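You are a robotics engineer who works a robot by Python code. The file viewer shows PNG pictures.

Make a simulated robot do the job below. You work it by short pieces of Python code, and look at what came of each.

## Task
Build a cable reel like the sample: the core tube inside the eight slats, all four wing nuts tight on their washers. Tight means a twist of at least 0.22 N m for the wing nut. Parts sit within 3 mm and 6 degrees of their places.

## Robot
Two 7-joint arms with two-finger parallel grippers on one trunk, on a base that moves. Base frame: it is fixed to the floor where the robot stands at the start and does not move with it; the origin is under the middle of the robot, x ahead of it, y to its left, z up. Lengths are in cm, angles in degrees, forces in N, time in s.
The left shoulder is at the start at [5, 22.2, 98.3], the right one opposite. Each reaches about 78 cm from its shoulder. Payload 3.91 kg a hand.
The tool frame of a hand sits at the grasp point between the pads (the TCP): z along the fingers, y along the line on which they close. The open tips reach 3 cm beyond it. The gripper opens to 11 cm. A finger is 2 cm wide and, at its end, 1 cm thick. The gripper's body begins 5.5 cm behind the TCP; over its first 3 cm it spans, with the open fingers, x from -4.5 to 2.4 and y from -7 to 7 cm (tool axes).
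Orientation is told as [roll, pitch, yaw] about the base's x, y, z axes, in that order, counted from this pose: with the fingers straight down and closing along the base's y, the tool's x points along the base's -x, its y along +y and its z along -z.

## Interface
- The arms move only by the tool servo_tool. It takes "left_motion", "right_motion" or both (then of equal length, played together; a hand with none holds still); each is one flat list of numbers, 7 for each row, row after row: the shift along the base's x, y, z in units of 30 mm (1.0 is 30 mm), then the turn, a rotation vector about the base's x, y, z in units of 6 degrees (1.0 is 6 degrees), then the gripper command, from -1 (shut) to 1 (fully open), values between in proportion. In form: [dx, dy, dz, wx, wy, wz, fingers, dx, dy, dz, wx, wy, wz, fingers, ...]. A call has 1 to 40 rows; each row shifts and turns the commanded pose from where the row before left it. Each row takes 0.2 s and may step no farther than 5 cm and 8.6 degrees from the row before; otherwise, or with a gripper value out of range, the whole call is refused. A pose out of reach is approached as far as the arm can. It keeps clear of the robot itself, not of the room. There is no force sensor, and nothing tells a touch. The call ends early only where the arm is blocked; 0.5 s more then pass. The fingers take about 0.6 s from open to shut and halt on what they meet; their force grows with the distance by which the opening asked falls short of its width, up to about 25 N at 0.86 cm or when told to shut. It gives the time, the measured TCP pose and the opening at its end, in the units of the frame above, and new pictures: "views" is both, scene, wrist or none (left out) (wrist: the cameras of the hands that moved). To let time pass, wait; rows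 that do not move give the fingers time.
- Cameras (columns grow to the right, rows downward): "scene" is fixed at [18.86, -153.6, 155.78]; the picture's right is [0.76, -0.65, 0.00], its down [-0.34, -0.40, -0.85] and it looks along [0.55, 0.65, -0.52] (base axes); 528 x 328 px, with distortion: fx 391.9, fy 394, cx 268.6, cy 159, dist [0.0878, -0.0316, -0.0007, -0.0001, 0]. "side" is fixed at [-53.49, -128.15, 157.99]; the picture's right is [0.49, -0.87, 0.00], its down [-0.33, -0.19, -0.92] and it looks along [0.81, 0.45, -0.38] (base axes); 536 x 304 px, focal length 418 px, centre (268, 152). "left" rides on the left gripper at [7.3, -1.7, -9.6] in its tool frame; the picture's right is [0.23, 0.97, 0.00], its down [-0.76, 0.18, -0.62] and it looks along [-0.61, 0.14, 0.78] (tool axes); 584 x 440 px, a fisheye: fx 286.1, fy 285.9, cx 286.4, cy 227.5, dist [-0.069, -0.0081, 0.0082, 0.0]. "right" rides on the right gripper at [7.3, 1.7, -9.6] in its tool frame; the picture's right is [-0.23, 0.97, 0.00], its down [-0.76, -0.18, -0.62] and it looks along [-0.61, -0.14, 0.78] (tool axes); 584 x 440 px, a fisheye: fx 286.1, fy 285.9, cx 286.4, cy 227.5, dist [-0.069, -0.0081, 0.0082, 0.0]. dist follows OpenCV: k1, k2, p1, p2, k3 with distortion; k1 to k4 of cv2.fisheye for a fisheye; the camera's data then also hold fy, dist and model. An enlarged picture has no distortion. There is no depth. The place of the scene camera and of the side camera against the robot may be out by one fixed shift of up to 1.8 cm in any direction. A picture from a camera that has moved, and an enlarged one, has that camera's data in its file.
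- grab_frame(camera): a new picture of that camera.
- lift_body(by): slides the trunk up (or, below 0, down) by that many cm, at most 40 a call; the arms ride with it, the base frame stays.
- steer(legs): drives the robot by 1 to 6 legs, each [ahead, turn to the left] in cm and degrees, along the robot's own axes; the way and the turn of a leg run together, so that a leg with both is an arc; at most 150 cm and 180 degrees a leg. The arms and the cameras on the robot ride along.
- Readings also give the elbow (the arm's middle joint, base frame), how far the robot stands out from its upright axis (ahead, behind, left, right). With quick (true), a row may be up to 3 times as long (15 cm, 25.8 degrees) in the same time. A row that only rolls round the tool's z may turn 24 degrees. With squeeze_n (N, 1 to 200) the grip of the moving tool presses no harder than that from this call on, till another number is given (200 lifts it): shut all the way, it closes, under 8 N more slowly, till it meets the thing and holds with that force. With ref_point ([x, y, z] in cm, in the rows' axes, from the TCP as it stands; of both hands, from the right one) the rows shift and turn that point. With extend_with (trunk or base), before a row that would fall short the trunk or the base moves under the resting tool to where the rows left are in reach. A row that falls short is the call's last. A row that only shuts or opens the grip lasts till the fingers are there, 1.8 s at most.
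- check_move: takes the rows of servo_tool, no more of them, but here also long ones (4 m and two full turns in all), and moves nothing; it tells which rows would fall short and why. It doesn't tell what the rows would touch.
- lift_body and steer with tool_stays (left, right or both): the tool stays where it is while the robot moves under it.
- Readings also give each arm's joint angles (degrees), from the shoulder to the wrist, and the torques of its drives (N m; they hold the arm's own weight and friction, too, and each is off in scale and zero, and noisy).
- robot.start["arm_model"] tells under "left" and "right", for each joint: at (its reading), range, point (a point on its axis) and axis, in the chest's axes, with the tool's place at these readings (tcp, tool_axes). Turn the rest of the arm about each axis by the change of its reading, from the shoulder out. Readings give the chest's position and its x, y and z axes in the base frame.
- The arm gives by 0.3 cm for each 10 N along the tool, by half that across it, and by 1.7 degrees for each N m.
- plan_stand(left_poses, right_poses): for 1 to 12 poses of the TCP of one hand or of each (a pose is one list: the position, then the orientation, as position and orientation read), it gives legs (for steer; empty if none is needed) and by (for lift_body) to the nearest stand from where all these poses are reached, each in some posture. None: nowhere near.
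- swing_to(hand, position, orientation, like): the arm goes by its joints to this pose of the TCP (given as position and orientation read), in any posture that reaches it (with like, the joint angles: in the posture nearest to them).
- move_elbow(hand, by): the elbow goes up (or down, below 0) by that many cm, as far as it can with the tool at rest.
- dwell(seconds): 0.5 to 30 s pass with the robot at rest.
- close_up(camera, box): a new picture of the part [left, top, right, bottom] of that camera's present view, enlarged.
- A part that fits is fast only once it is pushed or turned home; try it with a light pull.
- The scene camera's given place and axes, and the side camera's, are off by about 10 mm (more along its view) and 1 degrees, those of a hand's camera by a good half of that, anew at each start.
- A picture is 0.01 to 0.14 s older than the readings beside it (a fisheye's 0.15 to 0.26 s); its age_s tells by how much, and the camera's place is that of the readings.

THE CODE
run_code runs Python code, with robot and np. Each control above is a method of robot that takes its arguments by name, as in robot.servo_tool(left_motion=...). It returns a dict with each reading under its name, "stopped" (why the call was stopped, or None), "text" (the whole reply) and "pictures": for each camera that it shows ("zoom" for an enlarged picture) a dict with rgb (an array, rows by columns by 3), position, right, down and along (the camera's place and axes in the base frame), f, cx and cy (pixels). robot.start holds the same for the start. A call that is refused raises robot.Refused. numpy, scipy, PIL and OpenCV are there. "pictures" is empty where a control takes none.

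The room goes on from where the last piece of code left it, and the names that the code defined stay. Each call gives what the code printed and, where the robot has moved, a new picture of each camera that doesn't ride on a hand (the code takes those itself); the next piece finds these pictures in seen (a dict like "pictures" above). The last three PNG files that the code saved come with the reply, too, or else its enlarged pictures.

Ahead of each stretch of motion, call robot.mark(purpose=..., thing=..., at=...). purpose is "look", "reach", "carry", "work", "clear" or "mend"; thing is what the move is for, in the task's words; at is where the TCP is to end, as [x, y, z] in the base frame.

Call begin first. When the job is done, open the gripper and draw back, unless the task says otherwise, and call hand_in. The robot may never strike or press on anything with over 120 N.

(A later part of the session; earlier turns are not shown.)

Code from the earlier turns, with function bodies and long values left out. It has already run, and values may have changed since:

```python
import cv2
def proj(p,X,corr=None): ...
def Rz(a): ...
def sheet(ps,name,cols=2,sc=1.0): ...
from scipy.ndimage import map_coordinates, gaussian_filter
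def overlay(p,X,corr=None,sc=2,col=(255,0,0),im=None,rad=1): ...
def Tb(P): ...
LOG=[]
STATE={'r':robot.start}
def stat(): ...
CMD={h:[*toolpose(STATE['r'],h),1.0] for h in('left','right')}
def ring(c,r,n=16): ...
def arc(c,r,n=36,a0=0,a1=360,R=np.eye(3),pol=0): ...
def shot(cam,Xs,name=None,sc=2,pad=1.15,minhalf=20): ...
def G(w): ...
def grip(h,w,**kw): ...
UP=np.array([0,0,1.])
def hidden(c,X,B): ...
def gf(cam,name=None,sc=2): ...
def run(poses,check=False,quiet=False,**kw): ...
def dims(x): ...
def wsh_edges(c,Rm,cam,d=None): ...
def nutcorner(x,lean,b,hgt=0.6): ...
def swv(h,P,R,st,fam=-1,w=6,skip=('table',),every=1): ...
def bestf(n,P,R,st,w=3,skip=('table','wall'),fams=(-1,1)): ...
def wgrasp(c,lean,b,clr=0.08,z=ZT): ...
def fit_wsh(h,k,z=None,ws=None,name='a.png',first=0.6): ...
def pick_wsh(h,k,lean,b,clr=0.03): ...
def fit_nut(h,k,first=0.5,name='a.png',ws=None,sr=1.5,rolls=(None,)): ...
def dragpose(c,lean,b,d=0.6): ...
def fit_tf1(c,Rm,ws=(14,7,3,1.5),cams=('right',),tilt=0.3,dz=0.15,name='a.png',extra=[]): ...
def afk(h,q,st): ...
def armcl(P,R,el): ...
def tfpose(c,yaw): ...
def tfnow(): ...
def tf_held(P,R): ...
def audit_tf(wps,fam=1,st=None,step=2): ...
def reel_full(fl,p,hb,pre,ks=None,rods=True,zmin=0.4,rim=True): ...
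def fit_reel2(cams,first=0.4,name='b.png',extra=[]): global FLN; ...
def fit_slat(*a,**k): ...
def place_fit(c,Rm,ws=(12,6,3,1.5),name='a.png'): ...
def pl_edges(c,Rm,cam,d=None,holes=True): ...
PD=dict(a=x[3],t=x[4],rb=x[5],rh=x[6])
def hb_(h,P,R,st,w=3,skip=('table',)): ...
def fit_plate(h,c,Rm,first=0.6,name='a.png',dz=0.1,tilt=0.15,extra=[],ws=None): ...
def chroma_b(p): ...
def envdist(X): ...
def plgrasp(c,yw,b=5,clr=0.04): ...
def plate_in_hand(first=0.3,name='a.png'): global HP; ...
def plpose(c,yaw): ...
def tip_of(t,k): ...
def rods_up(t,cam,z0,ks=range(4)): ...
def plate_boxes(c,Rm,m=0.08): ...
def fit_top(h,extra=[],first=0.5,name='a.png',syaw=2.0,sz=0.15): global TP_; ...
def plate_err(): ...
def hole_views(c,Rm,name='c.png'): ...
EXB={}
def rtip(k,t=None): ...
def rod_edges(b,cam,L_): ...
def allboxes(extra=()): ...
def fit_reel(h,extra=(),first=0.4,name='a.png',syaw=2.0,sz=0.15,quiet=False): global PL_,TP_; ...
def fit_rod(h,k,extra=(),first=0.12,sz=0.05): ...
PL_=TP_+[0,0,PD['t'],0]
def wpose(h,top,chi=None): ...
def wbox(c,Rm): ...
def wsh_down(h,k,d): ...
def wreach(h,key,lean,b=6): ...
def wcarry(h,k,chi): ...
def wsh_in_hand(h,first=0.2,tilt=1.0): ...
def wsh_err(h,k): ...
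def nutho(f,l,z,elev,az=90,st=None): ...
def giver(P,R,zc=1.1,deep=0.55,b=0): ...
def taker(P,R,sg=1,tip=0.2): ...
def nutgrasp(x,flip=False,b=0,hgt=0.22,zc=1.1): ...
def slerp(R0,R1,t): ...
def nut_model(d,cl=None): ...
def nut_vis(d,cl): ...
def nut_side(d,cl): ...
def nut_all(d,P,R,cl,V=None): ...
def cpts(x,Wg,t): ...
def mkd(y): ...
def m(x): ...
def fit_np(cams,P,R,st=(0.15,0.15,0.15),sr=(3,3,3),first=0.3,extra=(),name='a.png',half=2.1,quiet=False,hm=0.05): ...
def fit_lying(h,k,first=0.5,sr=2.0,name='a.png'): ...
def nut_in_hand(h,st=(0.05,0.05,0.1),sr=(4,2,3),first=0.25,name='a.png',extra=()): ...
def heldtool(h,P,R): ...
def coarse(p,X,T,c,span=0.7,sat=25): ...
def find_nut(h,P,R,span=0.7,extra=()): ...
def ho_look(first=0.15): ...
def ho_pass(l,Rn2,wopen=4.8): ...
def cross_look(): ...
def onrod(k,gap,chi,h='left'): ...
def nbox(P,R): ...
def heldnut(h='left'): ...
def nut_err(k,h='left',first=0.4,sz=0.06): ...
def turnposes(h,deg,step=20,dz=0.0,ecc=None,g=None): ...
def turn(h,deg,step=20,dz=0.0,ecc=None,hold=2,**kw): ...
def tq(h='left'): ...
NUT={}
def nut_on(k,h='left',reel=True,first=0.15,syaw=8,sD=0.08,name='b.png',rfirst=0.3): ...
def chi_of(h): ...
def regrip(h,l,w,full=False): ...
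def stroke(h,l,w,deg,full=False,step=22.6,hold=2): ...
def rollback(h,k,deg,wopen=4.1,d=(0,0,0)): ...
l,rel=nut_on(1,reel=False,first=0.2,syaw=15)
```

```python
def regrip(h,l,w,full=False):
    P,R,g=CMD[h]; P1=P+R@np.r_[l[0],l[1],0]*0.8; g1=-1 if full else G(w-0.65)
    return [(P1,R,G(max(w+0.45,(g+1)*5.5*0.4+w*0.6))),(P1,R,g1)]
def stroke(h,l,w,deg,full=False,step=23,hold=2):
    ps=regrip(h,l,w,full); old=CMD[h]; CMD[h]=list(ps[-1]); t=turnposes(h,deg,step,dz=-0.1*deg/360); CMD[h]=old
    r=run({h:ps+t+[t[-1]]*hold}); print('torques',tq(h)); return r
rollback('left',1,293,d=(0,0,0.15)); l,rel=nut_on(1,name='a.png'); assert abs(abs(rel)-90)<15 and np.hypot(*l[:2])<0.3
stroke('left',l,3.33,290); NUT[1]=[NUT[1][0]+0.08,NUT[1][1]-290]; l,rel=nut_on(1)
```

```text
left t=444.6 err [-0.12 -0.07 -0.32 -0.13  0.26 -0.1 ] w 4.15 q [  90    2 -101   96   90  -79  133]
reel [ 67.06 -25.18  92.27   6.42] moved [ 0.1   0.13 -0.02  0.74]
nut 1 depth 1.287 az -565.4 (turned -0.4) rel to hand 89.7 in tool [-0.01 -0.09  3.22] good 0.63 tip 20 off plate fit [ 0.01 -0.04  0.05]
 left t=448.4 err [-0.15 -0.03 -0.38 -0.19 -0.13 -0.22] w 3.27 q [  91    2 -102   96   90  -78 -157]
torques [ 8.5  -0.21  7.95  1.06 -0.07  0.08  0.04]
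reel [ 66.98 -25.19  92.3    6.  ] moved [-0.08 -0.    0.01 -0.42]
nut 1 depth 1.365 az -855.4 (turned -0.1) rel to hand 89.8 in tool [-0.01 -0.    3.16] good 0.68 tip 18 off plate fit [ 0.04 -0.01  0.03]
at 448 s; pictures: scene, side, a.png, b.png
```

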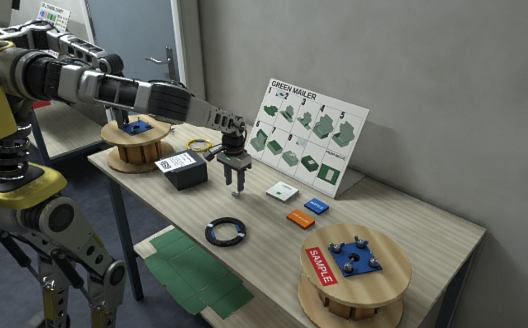

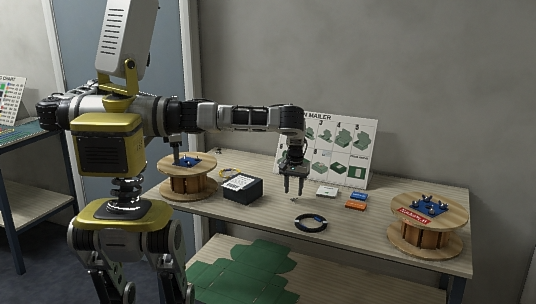

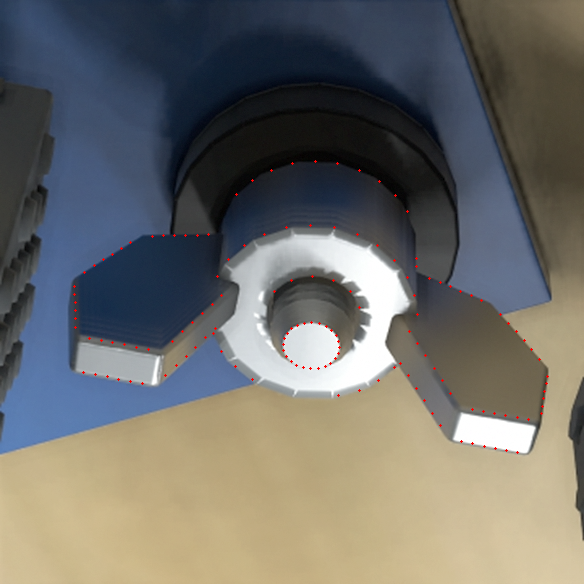

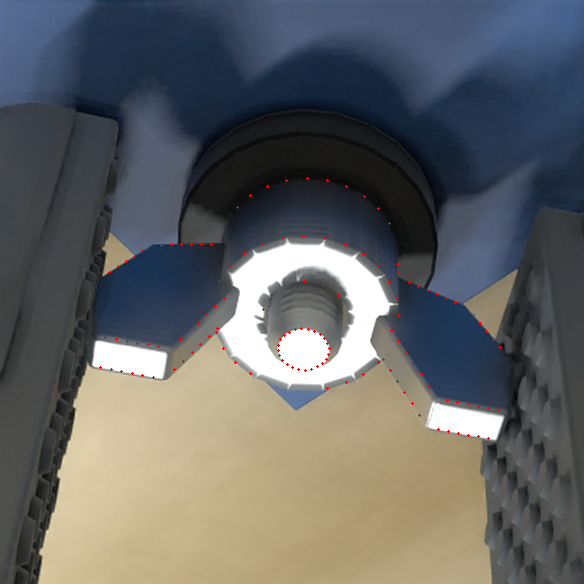

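```python
rollback('left',1,270,d=(0,0,0.1)); l,rel=nut_on(1,name='a.png'); assert abs(rel)<15 and np.hypot(*l[:2])<0.3
stroke('left',l,1.45,90,full=True); NUT[1]=[NUT[1][0]+0.025,NUT[1][1]-90]; l,rel=nut_on(1)
```

```text
left t=452.2 err [-0.19  0.06 -0.45 -0.04  0.33 -0.06] w 4.06 q [  91    2 -101   96   90  -79  113]
reel [ 67.01 -25.15  92.17   6.58] moved [ 0.02  0.04 -0.12  0.58]
nut 1 depth 1.355 az -855.8 (turned -0.4) rel to hand -0.8 in tool [ 0.04 -0.08  3.32] good 0.74 tip 22 off plate fit [ 0.01 -0.    0.01]
 left t=454.4 err [-0.12 -0.11 -0.36  0.17  0.03 -0.08] w 1.42 q [  91    2 -101   96   89  -79   23]
torques [ 8.77 -0.61  7.25  1.41  0.    0.07 -0.04]
reel [ 67.   -25.34  92.28   5.3 ] moved [-0.01 -0.19 -0.01 -1.27]
nut 1 depth 1.382 az -945.8 (turned 0.1) rel to hand -0.7 in tool [ 0.07 -0.01  3.29] good 0.68 tip 21 off plate fit [-0.01  0.02  0.02]
at 454 s; pictures: scene, side, a.png, b.png
```

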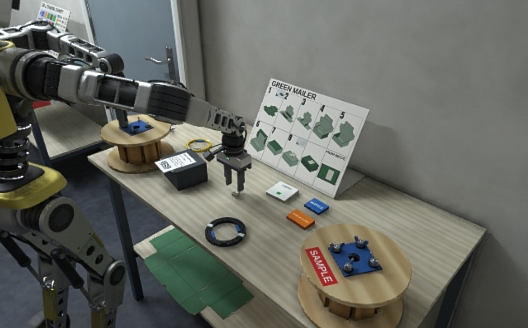

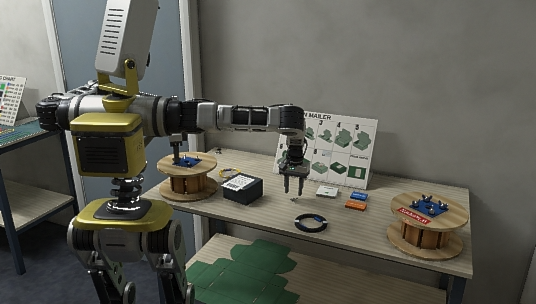

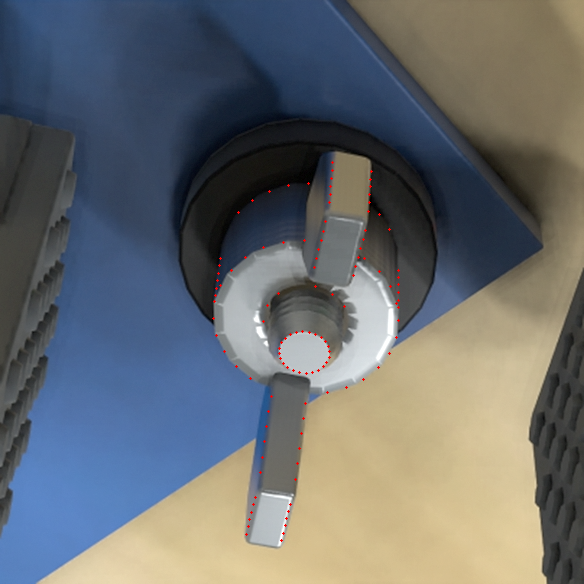

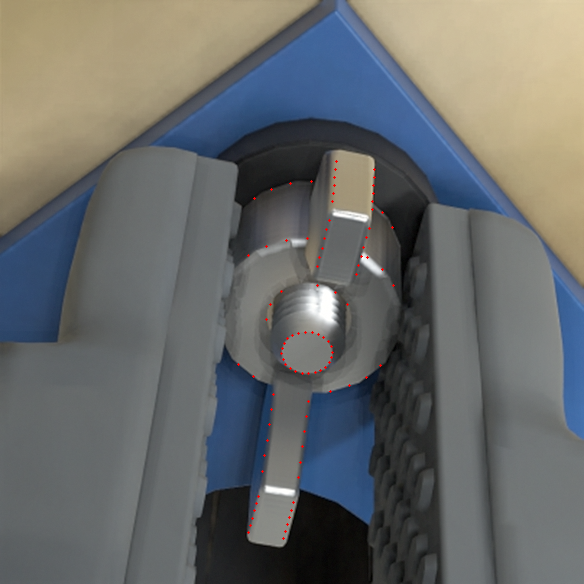

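```python
def tstep(k,deg,h='left'):
    y0=PL_[3]; l0=STATE.get('lastl',np.zeros(3)); r=turn(h,deg,23,dz=-0.1*deg/360,ecc=l0[:2],hold=1,quiet=True); t=tq(h)
    NUT[k]=[NUT[k][0]+0.1*deg/360*0.7,NUT[k][1]-deg]; l,rel=nut_on(k,h,rfirst=0.6,first=0.25,syaw=15); STATE['lastl']=l
    print('   q7 %.0f torque %.2f width %.2f'%(r[h+'_joint angles'][6],t[6],r[h+'_width']),t); return t[6],rel,PL_[3]-y0
STATE['lastl']=l
for i in range(4):
    t7,rel2,dy=tstep(1,45)
    if abs(t7)>0.14 or abs(rel2-rel)>4 or abs(dy)>3: break
```

```text
reel [ 66.86 -25.46  92.29   2.61] moved [-0.13 -0.12 -0.   -2.69]
nut 1 depth 1.397 az -990.8 (turned -0.0) rel to hand -0.8 in tool [ 0.07 -0.01  3.3 ] good 0.72 tip 19 off plate fit [ 0.02  0.02 -0.  ]
   q7 -21 torque -0.02 width 1.42 [ 8.03 -1.12  6.24  2.12  0.31 -0.11 -0.02]
reel [ 66.8  -25.44  92.27   2.52] moved [-0.07  0.02 -0.02 -0.1 ]
nut 1 depth 1.411 az -1035.6 (turned 0.2) rel to hand -0.6 in tool [ 0.05 -0.    3.31] good 0.76 tip 21 off plate fit [0.02 0.02 0.  ]
   q7 -66 torque -0.04 width 1.42 [ 7.87 -0.59  6.92  2.58  0.48 -0.05 -0.04]
reel [ 66.77 -25.42  92.35   2.52] moved [-0.03  0.02  0.06  0.  ]
nut 1 depth 1.421 az -1080.3 (turned 0.3) rel to hand -0.4 in tool [0.03 0.   3.34] good 0.77 tip 20 off plate fit [ 0.    0.01 -0.03]
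   q7 -111 torque -0.07 width 1.42 [ 7.87 -1.    7.5   2.43  0.43  0.24 -0.07]
reel [ 67.04 -25.2   92.31   6.34] moved [0.27 0.22 0.02 3.82]
nut 1 depth 1.506 az -1125.1 (turned 0.2) rel to hand 0.1 in tool [0.04 0.01 3.39] good 0.68 tip 23 off plate fit [ 0.01  0.01 -0.02]
   q7 -156 torque -0.02 width 1.42 [ 7.94 -2.06  7.22  2.65  0.3   0.21 -0.02]
at 458 s; pictures: scene, side, b.png
```

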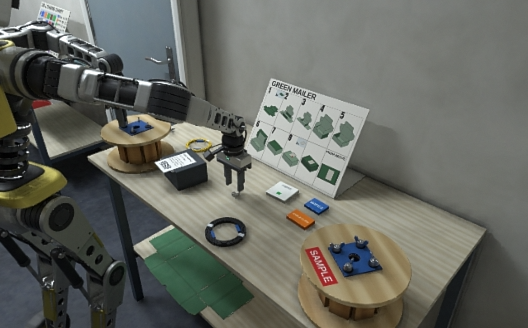

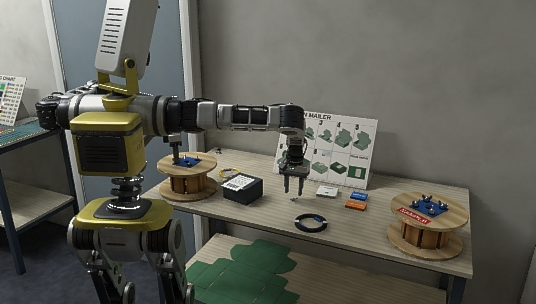

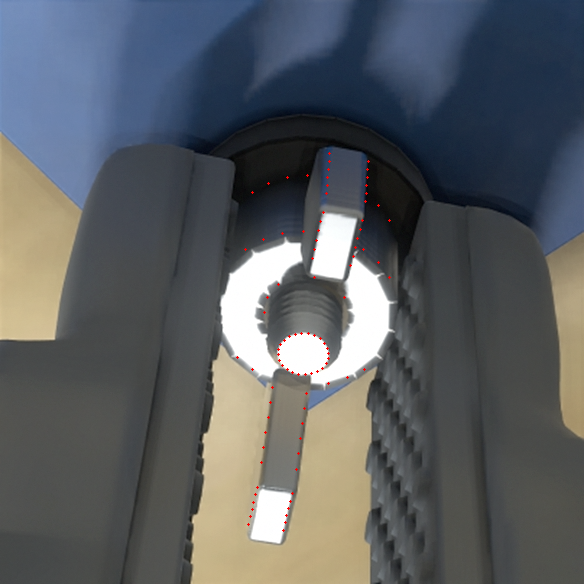

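```python
p1=shot('left',np.r_[ring(rtip(1),1.6),ring(rtip(1)-UP*1.8,1.3)],'a.png')
fit_reel('left',name=None)
p2=shot('left',ring(PL_[:3],6.6)); p3=shot('side',np.r_[ring(PL_[:3],12),ring(PL_[:3]-UP*12,12)]); p4=shot('scene',np.r_[ring(PL_[:3],12),ring(PL_[:3]-UP*12,12)])
sheet([overlay(p2,np.concatenate([arc(rtip(k),0.2,10)[0] for k in range(4)]),None,1),gf('left'),p3,p4],'b.png')
for k in(0,2,3):
    x,im=fit_rod('left',k,sz=0.1); print(k,(Rz(PL_[3]).T@(x-rtip(k))).round(3))
```

```text
edges ['104/105/105 m0.14']
reel [ 67.04 -25.2   92.31   6.38] moved [ 0.   -0.   -0.    0.04]
edges ['36/40/40 m0.33']
0 [ 0.011 -0.038  0.032]
edges ['29/32/40 m0.09']
2 [0.088 0.029 0.2  ]
edges ['15/16/16 m0.15']
3 [-0.009 -0.01  -0.161]
at 458 s; pictures: a.png, b.png
```

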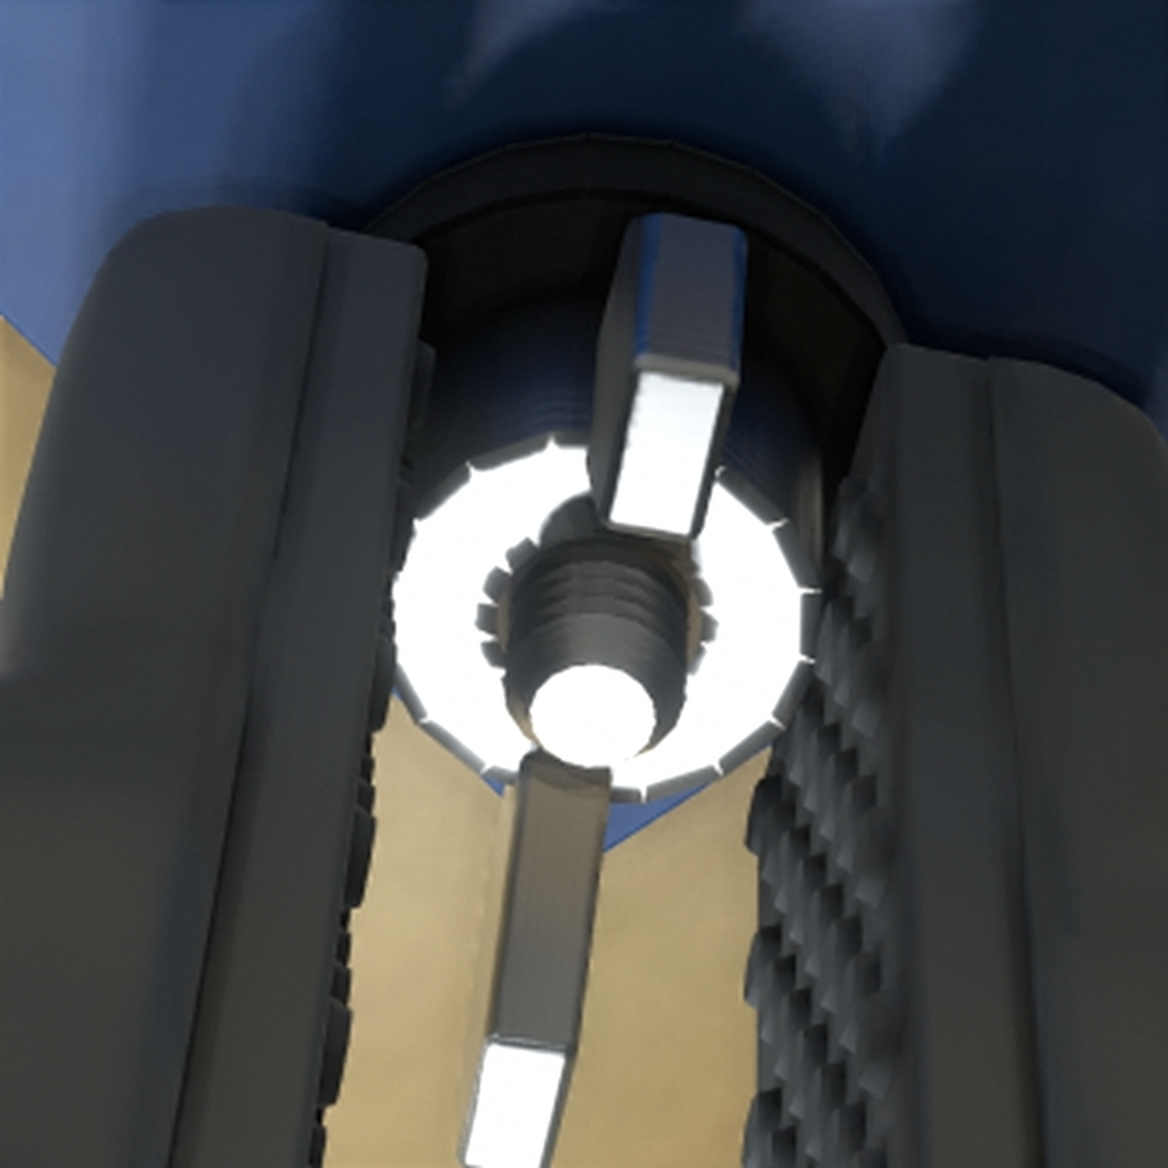

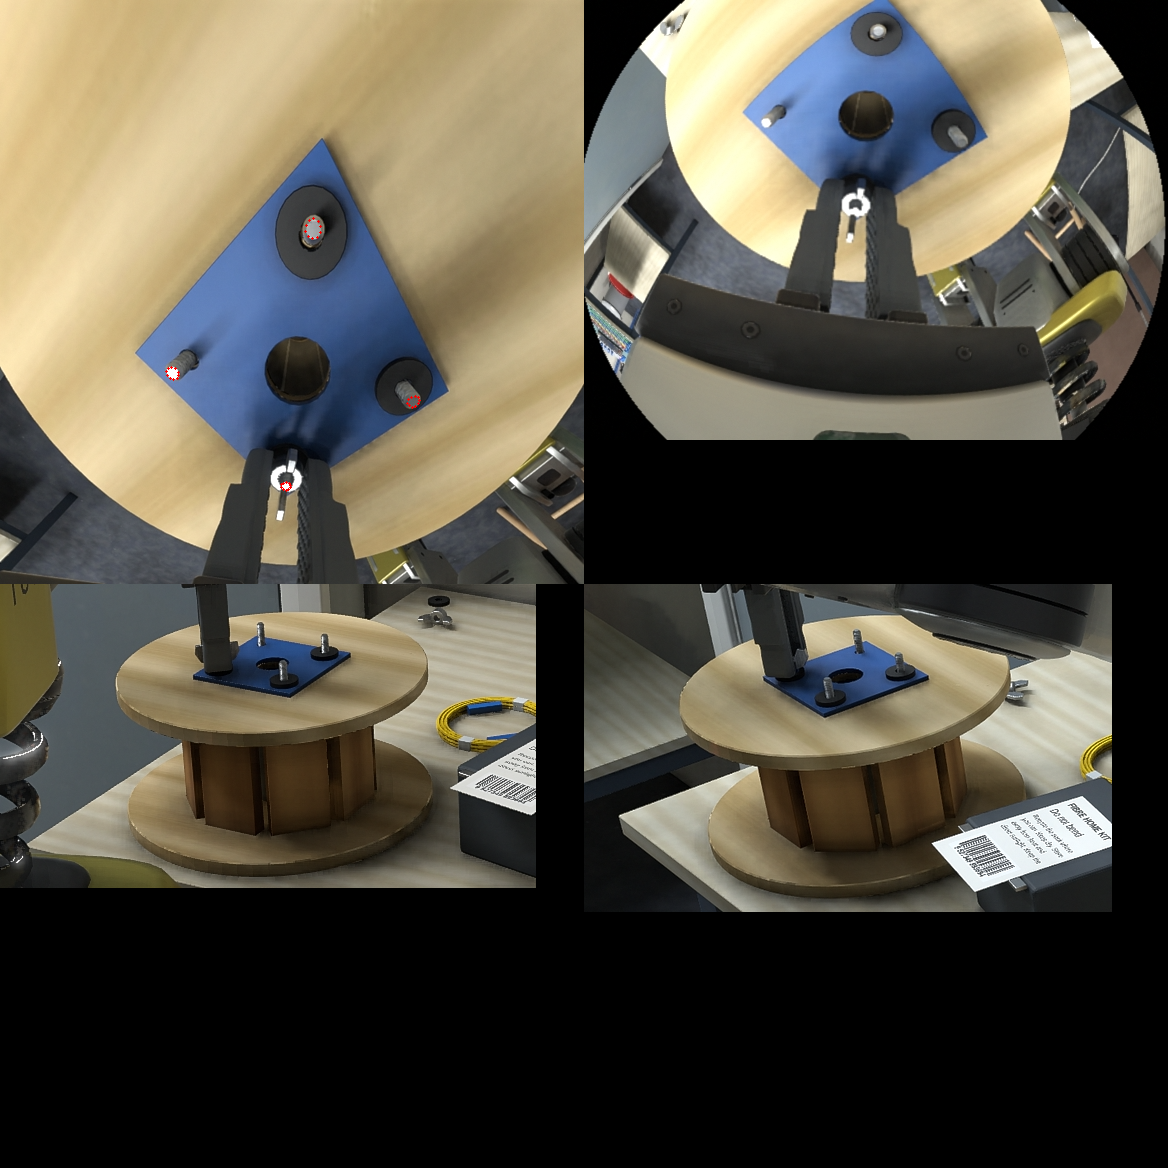

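```python
NUT[1][0]=1.435
def tstep(k,deg,h='left'):
    y0=PL_[3]; l0=STATE.get('lastl',np.zeros(3)); r=turn(h,deg,23,dz=-0.1*deg/360,ecc=l0[:2],hold=2,quiet=True); t=tq(h)
    NUT[k]=[NUT[k][0]+0.1*deg/360*0.7,NUT[k][1]-deg]; l,rel=nut_on(k,h,rfirst=0.6,first=0.25,syaw=15,sD=0.02); STATE['lastl']=l
    print('   q7 %.0f torque %.2f width %.2f'%(r[h+'_joint angles'][6],t[6],r[h+'_width']),t); return t[6],rel,PL_[3]-y0
rollback('left',1,270,d=(0,0,-0.05)); l,rel=nut_on(1,name='a.png',sD=0.03); assert abs(abs(rel)-90)<15 and np.hypot(*l[:2])<0.3
stroke('left',l,3.33,45,full=True); NUT[1]=[NUT[1][0]+0.01,NUT[1][1]-45]; l,rel=nut_on(1,sD=0.02,first=0.25,syaw=15,rfirst=0.6); STATE['lastl']=l
```

```text
left t=461.7 err [-0.13 -0.09 -0.43 -0.07  0.23  0.09] w 4.11 q [  90    2 -101   96   89  -79  113]
reel [ 67.06 -25.15  92.27   6.96] moved [ 0.02  0.05 -0.02  0.59]
nut 1 depth 1.424 az -1124.0 (turned 1.1) rel to hand -89.1 in tool [-0.06  0.    3.13] good 0.51 tip 19 off plate fit [-0.01 -0.04  0.07]
 left t=463.1 err [-0.25 -0.12 -0.47  0.14  0.54 -0.21] w 3.26 q [  90    2 -101   96   90  -79   68]
torques [ 9.66 -0.86  9.75  0.89 -0.19  0.32 -0.06]
reel [ 67.   -25.24  92.23   6.39] moved [-0.05 -0.09 -0.06 -0.57]
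nut 1 depth 1.438 az -1169.6 (turned -0.6) rel to hand -89.4 in tool [-0.08 -0.01  3.08] good 0.52 tip 21 off plate fit [-0.06 -0.01  0.12]
at 463 s; pictures: scene, side, a.png, b.png
```

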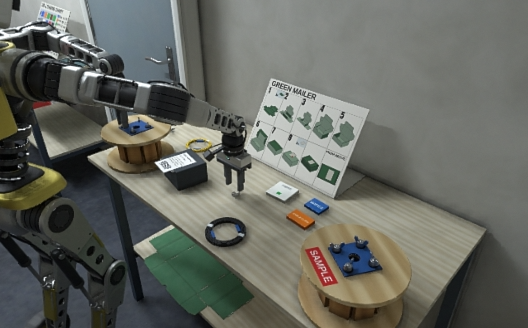

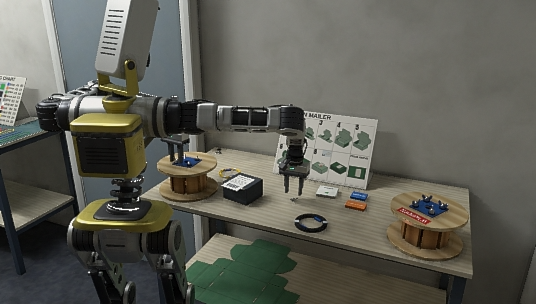

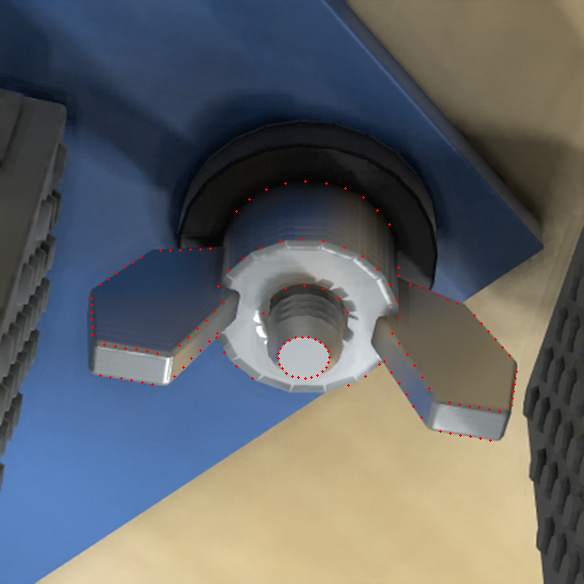

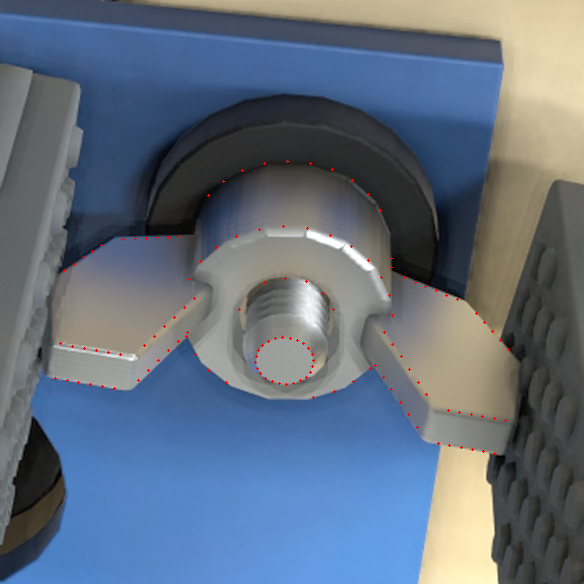

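```python
def drel(a,b): return (a-b+90)%180-90
for i in range(5):
    t7,rel2,dy=tstep(1,40)
    if abs(t7)>0.14 or abs(drel(rel2,rel))>3 or abs(dy)>3: break
```

```text
reel [ 67.04 -25.31  92.29   5.73] moved [ 0.04 -0.07  0.   -0.66]
nut 1 depth 1.457 az -1208.4 (turned 1.2) rel to hand -88.6 in tool [-0.08 -0.01  3.11] good 0.66 tip 21 off plate fit [-0.01  0.03  0.08]
   q7 28 torque -0.13 width 3.26 [10.13 -1.3   9.76  0.84 -0.04  0.33 -0.13]
reel [ 67.05 -25.23  92.24   5.27] moved [ 0.01  0.08 -0.05 -0.46]
nut 1 depth 1.464 az -1236.6 (turned 11.8) rel to hand -76.0 in tool [-0.03 -0.01  3.23] good 0.48 tip 20 off plate fit [0.04 0.02 0.04]
   q7 -12 torque 0.17 width 2.95 [ 8.87 -0.79  7.91  0.97  0.15 -0.03  0.17]
at 465 s; pictures: scene, side, b.png
```

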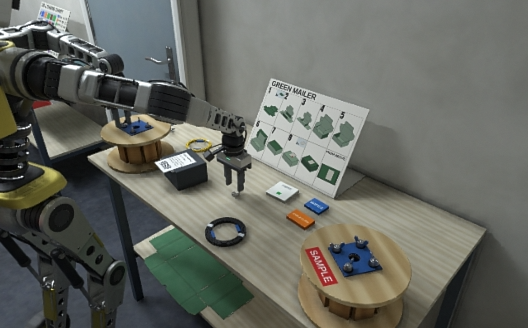

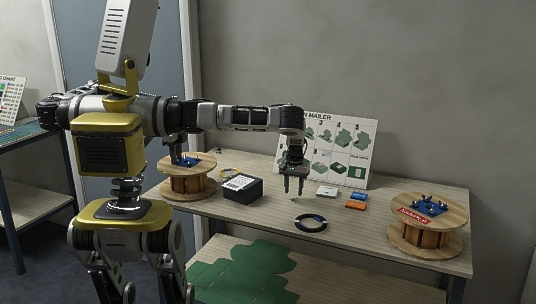

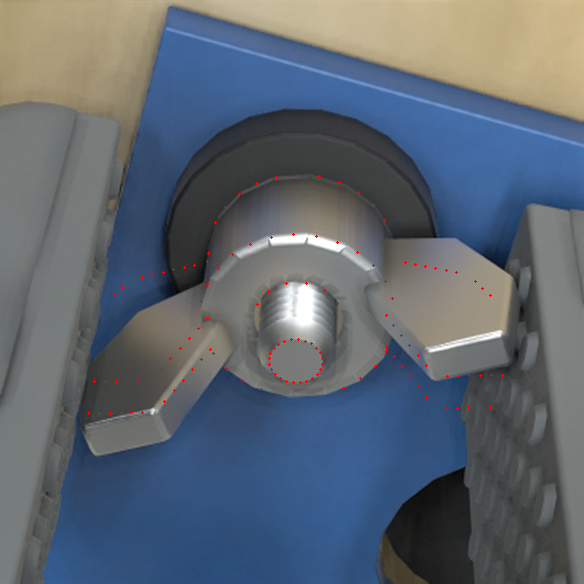

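```python
NUT[1]=[1.46,-1218]; l,rel=nut_on(1,first=0.25,syaw=15,sD=0.02); print(tq())
for r_ in LOG[-14:]:
    rr=r_ if isinstance(r_,dict) else r_[0]
    try: print(rr['clock'],np.round(rr['left_joint angles'][6],1),rr['left_joint torques'][6],rr['left_width'])
    except Exception as e: print(type(r_),e); break
```

```text
reel [ 67.05 -25.23  92.23   5.27] moved [ 0.    0.   -0.06  0.  ]
nut 1 depth 1.464 az -1222.5 (turned -4.5) rel to hand -62.0 in tool [ 0.01 -0.01  3.18] good 0.67 tip 19 off plate fit [0.03 0.06 0.09]
[ 8.87 -0.79  7.91  0.97  0.15 -0.03  0.17]
444.6 133.0 0.0 4.15
448.4 -156.9 0.04 3.27
449.0 -156.9 0.06 4.06
452.2 112.9 -0.01 4.06
454.4 23.1 -0.04 1.42
455.2 -21.4 -0.02 1.42
456.0 -65.9 -0.04 1.42
456.8 -111.0 -0.07 1.42
457.8 -156.5 -0.02 1.42
458.7 -156.6 0.04 4.11
461.7 113.3 -0.03 4.11
463.1 67.9 -0.06 3.26
464.0 28.4 -0.13 3.26
464.9 -12.3 0.17 2.95
at 465 s; pictures: b.png
```

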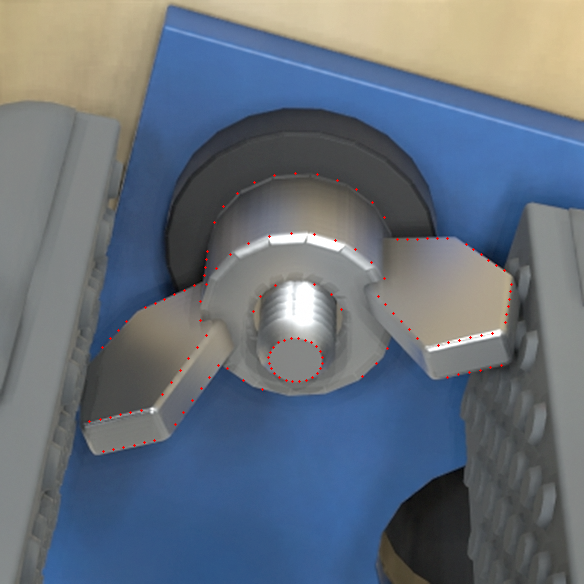

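```python
rollback('left',1,95,d=(0,0,0.12)); l,rel=nut_on(1,name='a.png',sD=0.02); assert 10<rel<32 and np.hypot(*l[:2])<0.3; print(tq())
stroke('left',l,1.45,8,full=True); NUT[1]=[NUT[1][0],NUT[1][1]-2]; l,rel=nut_on(1,sD=0.02,first=0.25,syaw=15,rfirst=0.6); STATE['lastl']=l
```

```text
left t=467.1 err [-0.04 -0.   -0.36  0.02  0.39 -0.  ] w 4.11 q [  90    2 -101   96   89  -79   83]
reel [ 67.08 -25.08  92.27   6.64] moved [ 0.02  0.15 -0.02  1.37]
nut 1 depth 1.445 az -1220.0 (turned 2.5) rel to hand 25.0 in tool [ 0.1  -0.02  3.3 ] good 0.71 tip 19 off plate fit [ 0.01 -0.02  0.06]
[ 8.92 -0.62  8.07  0.82  0.15 -0.01  0.05]
 left t=468.7 err [-0.02 -0.08 -0.35 -0.04  0.25  0.2 ] w 1.33 q [  90    2 -101   96   89  -79   75]
torques [ 9.19 -0.66  7.65  1.09  0.11 -0.07 -0.23]
reel [ 67.05 -25.2   92.31   6.02] moved [-0.03 -0.13  0.02 -0.63]
nut 1 depth 1.438 az -1226.5 (turned -4.5) rel to hand 26.3 in tool [ 0.02 -0.01  3.29] good 0.76 tip 22 off plate fit [ 0.03 -0.02  0.04]
at 469 s; pictures: scene, side, a.png, b.png
```

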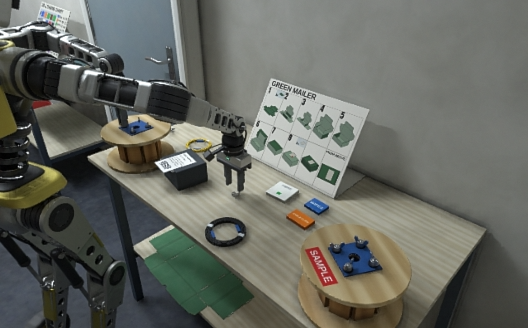

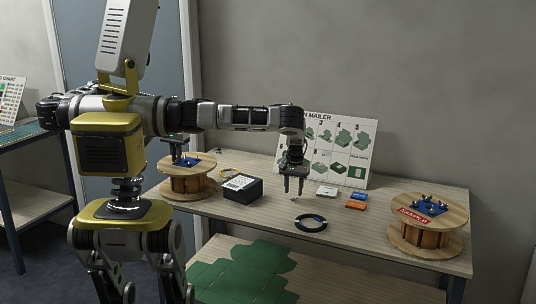

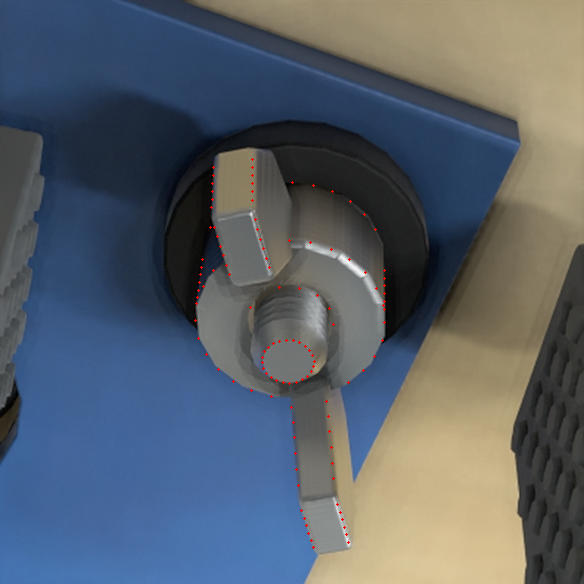

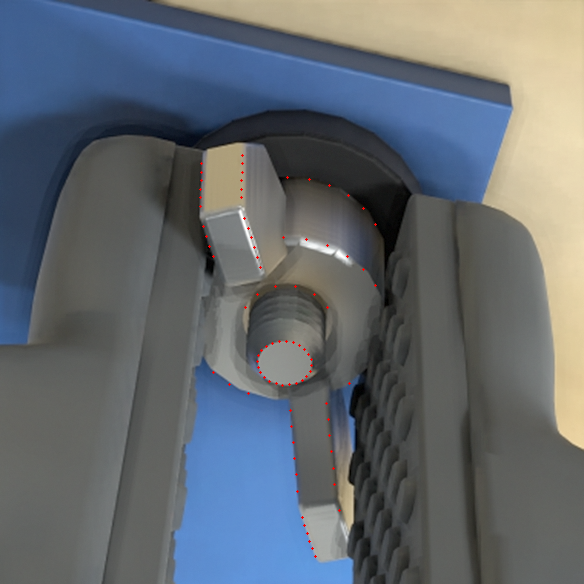

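```python
for i in range(4):
    t7,rel2,dy=tstep(1,12)
    print('   nut against plate %.1f'%(NUT[1][1]-PL_[3]))
    if t7<-0.36 or abs(drel(rel2,rel))>12 or abs(dy)>3: break
```

```text
reel [ 67.08 -25.22  92.33   6.01] moved [ 0.03 -0.01  0.04 -0.  ]
nut 1 depth 1.451 az -1237.7 (turned 0.8) rel to hand 26.7 in tool [ 0.04 -0.01  3.27] good 0.72 tip 22 off plate fit [-0.    0.    0.09]
   q7 64 torque -0.15 width 1.30 [ 9.12 -0.87  7.35  1.47 -0.05 -0.17 -0.15]
   nut against plate -1243.8
reel [ 67.05 -25.28  92.34   5.54] moved [-0.03 -0.06  0.05 -0.47]
nut 1 depth 1.460 az -1248.9 (turned 0.8) rel to hand 27.7 in tool [ 0.04 -0.01  3.28] good 0.65 tip 22 off plate fit [0.01 0.02 0.08]
   q7 52 torque -0.23 width 1.30 [ 9.17 -0.53  7.91  1.68 -0.1  -0.05 -0.23]
   nut against plate -1254.5
reel [ 67.   -25.27  92.32   5.91] moved [-0.05  0.01  0.03  0.37]
nut 1 depth 1.461 az -1259.8 (turned 1.1) rel to hand 28.6 in tool [ 0.04 -0.01  3.27] good 0.67 tip 21 off plate fit [0.02 0.03 0.08]
   q7 40 torque -0.32 width 1.35 [ 8.77 -0.58  8.33  1.2   0.01  0.06 -0.32]
   nut against plate -1265.7
reel [ 67.05 -25.28  92.35   5.33] moved [ 0.06 -0.    0.06 -0.58]
nut 1 depth 1.462 az -1270.9 (turned 0.9) rel to hand 29.4 in tool [ 0.03 -0.01  3.27] good 0.74 tip 22 off plate fit [0.02 0.04 0.09]
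   q7 28 torque -0.20 width 1.39 [ 9.67 -1.49  9.02  2.18  0.17  0.11 -0.2 ]
   nut against plate -1276.2
at 472 s; pictures: scene, side, b.png
```

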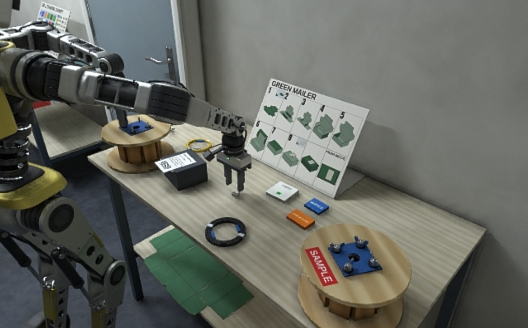

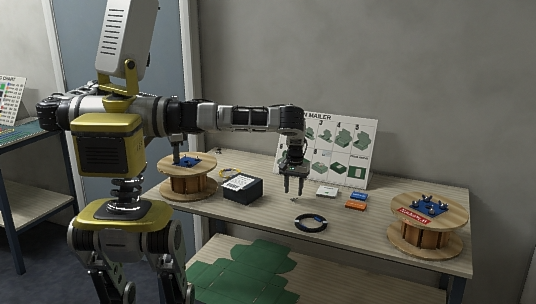

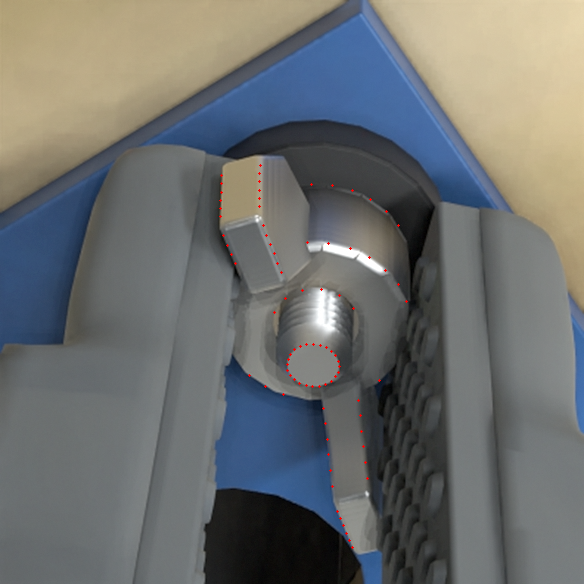

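```python
r=robot.grab_frame(camera='left'); print([k for k in r if k!='pictures']); print(r['text'][:600])
r=robot.check_move(left_motion=[0,0,0,0,0,0,-1]); print([k for k in r if k!='pictures'])
fr=[(rr['clock'],rr['left_joint torques'][6],rr['right_joint torques'][6]) for rr in LOG if 'left_joint torques' in rr]
a=np.array(fr); m=(a[:,0]>300)&(a[:,0]<417); print('left idle: mean %.3f sd %.3f n %d'%(a[m,1].mean(),a[m,1].std(),m.sum())); m2=(a[:,0]>417); print('right idle: mean %.3f sd %.3f n %d'%(a[m2,2].mean(),a[m2,2].std(),m2.sum()))
print(a[m,1].round(2)); print(a[m2,1].round(2))
```

```text
['stopped', 'text', 'taken']
taken
['stopped', 'text', 'every row is in reach']
left idle: mean 0.023 sd 0.025 n 56
right idle: mean 0.003 sd 0.012 n 37
[-0.01  0.   -0.01  0.04 -0.01  0.04  0.01  0.02 -0.02  0.04  0.01  0.02  0.03  0.01  0.05  0.06  0.01  0.01  0.03  0.03 -0.01  0.05  0.01  0.    0.01 -0.01
  0.04  0.04  0.03  0.02 -0.02  0.04  0.07  0.04  0.01  0.06  0.01  0.07  0.06  0.07  0.04 -0.02  0.01  0.01  0.02  0.02  0.05  0.   -0.02  0.05  0.04  0.
  0.03  0.03  0.02  0.04]
[ 0.05  0.02  0.01  0.01  0.02  0.   -0.01 -0.07  0.02  0.03  0.03 -0.08  0.06 -0.06 -0.04 -0.01  0.    0.04  0.06 -0.01 -0.04 -0.02 -0.04 -0.07 -0.02  0.04
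 -0.03 -0.06 -0.13  0.17  0.09  0.05 -0.23 -0.15 -0.23 -0.32 -0.2 ]
at 472 s; pictures: scene, side
```

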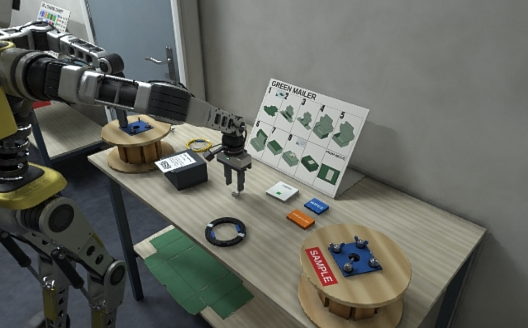

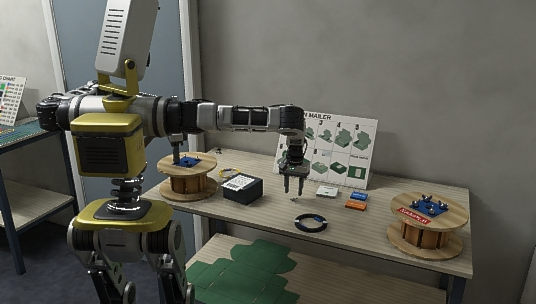

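```python
def tstep(k,deg,h='left',tail=(2.0,1.0,0.6)):
    y0=PL_[3]; e=np.r_[STATE.get('lastl',np.zeros(3))[:2],0]; P,R,g=CMD[h]; n=int(np.ceil((deg-sum(tail))/20)); A=np.cumsum([(deg-sum(tail))/n]*n+list(tail))
    ps=[(P+R@e-R@Rz(a)@e-UP*0.1*a/360,R@Rz(a),g) for a in A]; r=run({h:ps},quiet=True); t=tq(h)
    NUT[k]=[NUT[k][0]+0.1*deg/360*0.5,NUT[k][1]-deg]; l,rel=nut_on(k,h,rfirst=0.6,first=0.25,syaw=15,sD=0.02); STATE['lastl']=l
    print('   q7 %.0f torque %.2f width %.2f  against plate %.1f'%(r[h+'_joint angles'][6],t[6],r[h+'_width'],NUT[k][1]-PL_[3]),t); return t[6],rel,PL_[3]-y0
for i in range(3):
    t7,rel2,dy=tstep(1,13)
    if t7<-0.38 or abs(drel(rel2,rel))>14 or abs(dy)>3: break
```

```text
reel [ 67.1  -25.3   92.32   4.45] moved [ 0.05 -0.02  0.03 -0.88]
nut 1 depth 1.459 az -1284.4 (turned -0.5) rel to hand 29.2 in tool [ 0.03 -0.01  3.28] good 0.75 tip 23 off plate fit [-0.07 -0.03  0.09]
   q7 14 torque -0.20 width 1.39  against plate -1288.9 [10.18 -1.28  9.96  1.67  0.26 -0.13 -0.2 ]
reel [ 67.1  -25.24  92.25   3.73] moved [ 0.    0.06 -0.04 -0.72]
nut 1 depth 1.451 az -1303.9 (turned -6.5) rel to hand 22.3 in tool [0.   0.1  3.38] good 0.26 tip 5 off plate fit [ 0.05 -0.12  0.08]
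   q7 2 torque -0.30 width 1.39  against plate -1307.6 [ 9.61 -1.31  9.11  2.39  0.2   0.03 -0.3 ]
reel [ 66.95 -25.37  92.33   1.79] moved [-0.15 -0.13  0.04 -1.94]
nut 1 depth 1.443 az -1317.0 (turned -0.1) rel to hand 22.2 in tool [0.05 0.09 3.28] good 0.27 tip 3 off plate fit [ 0.04 -0.05 -0.  ]
   q7 -11 torque -0.32 width 1.39  against plate -1318.8 [ 9.19 -1.65  8.8   1.74  0.13  0.2  -0.32]
at 475 s; pictures: scene, side, b.png
```

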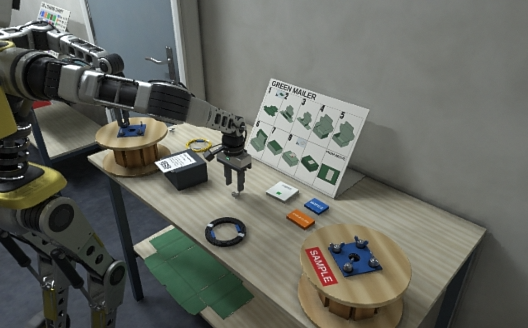

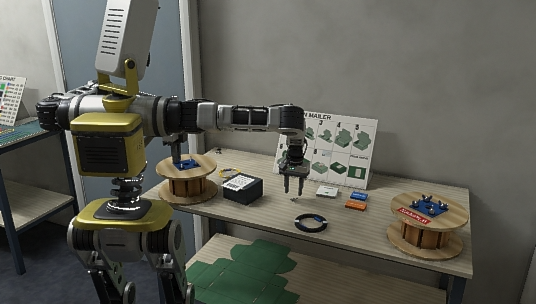

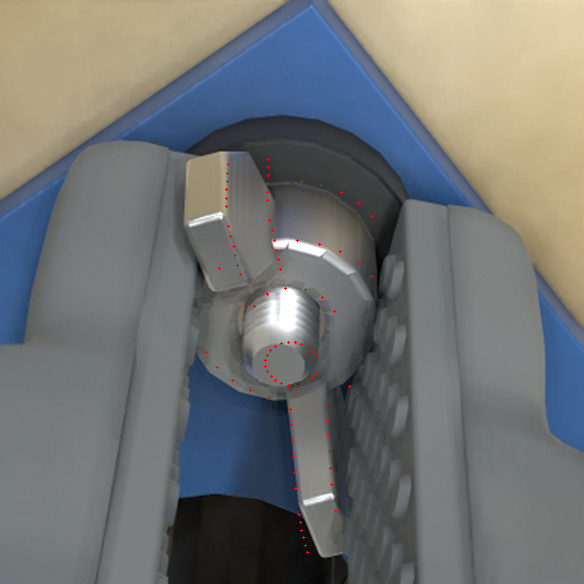

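```python
PL_old=np.array([67.05,-25.2,92.3,6.3]); piv=rtip(1,PL_old)
def about(k,piv,yaw):
    t=np.r_[0,0,92.3,yaw]; t[:2]=(piv-rtip(k,t))[:2]; return t
def search_yaw(h,k,piv,yaws):
    p=shot(h,np.r_[ring(piv-UP*1.8,7.5)]); g=cv2.GaussianBlur(p['rgb'].astype(np.float32),(0,0),1.5); blue=(g[...,2]-g[...,0]); hb=allboxes(); out=[]
    for y in yaws:
        t=about(k,piv,y); sc=[]
        for q in range(4):
            Rk=Rz(y+90*q); s_=np.linspace(-4,4,17)
            Xi=t[:3]+np.c_[s_*0+PD['a']-0.15,s_,s_*0]@Rk.T; Xo=t[:3]+np.c_[s_*0+PD['a']+0.45,s_,s_*0-0.2]@Rk.T; V=~hidden(p['position'],Xi,hb)&~hidden(p['position'],Xo,hb)
            ui,uo=proj(p,Xi),proj(p,Xo); V&=(np.minimum(ui,uo).min(1)>1)&(np.maximum(ui,uo).max(1)<g.shape[0]-2)
            f=lambda u:map_coordinates(blue,[u[:,1],u[:,0]],order=1); sc+=list(((f(ui)>10)&(f(uo)<0))[V])
        out.append(np.mean(sc))
    out=np.array(out); return yaws[out>=out.max()-0.02].mean(),out.max()
y,s=search_yaw('left',1,piv,np.arange(-50,12,1.0)); print(y,s)
PL_=about(1,piv,y); EXB.clear(); fit_reel('left',first=0.5,syaw=4,sz=0.06,name='a.png'); print('reel centre (table)',Tb(PL_[:3]).round(1),'was',Tb(PL_old[:3]).round(1))
NUT[1]=[1.46,chi_of('left')+29-1440+360*round((NUT[1][1]-(chi_of('left')+29-1440))/360)]; NUT[1][1]+=180*round((-1310-NUT[1][1])/180); l,rel=nut_on(1,reel=False,sD=0.02); print('against plate',NUT[1][1]-PL_[3])
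p3=shot('side',np.r_[ring(PL_[:3],15),ring(PL_[:3]-UP*12,15)]); p4=shot('scene',np.r_[ring(PL_[:3],15),ring(PL_[:3]-UP*12,15)]); sheet([p3,p4],'c.png',cols=1,sc=2)
```

```text
-29.0 0.9130434782608695
edges ['47/49/50 m0.10']
reel [ 64.85 -26.65  92.27 -30.32] moved [-0.08 -0.06 -0.03 -1.32]
reel centre (table) [ 11.2 -15.7  92.3] was [ 13.6 -14.5  92.3]
nut 1 depth 1.465 az -1310.0 (turned 0.2) rel to hand 29.2 in tool [ 0.03 -0.01  3.28] good 0.74 tip 21 off plate fit [0.04 0.03 0.09]
against plate -1279.7027410513288
at 475 s; pictures: a.png, b.png, c.png
```

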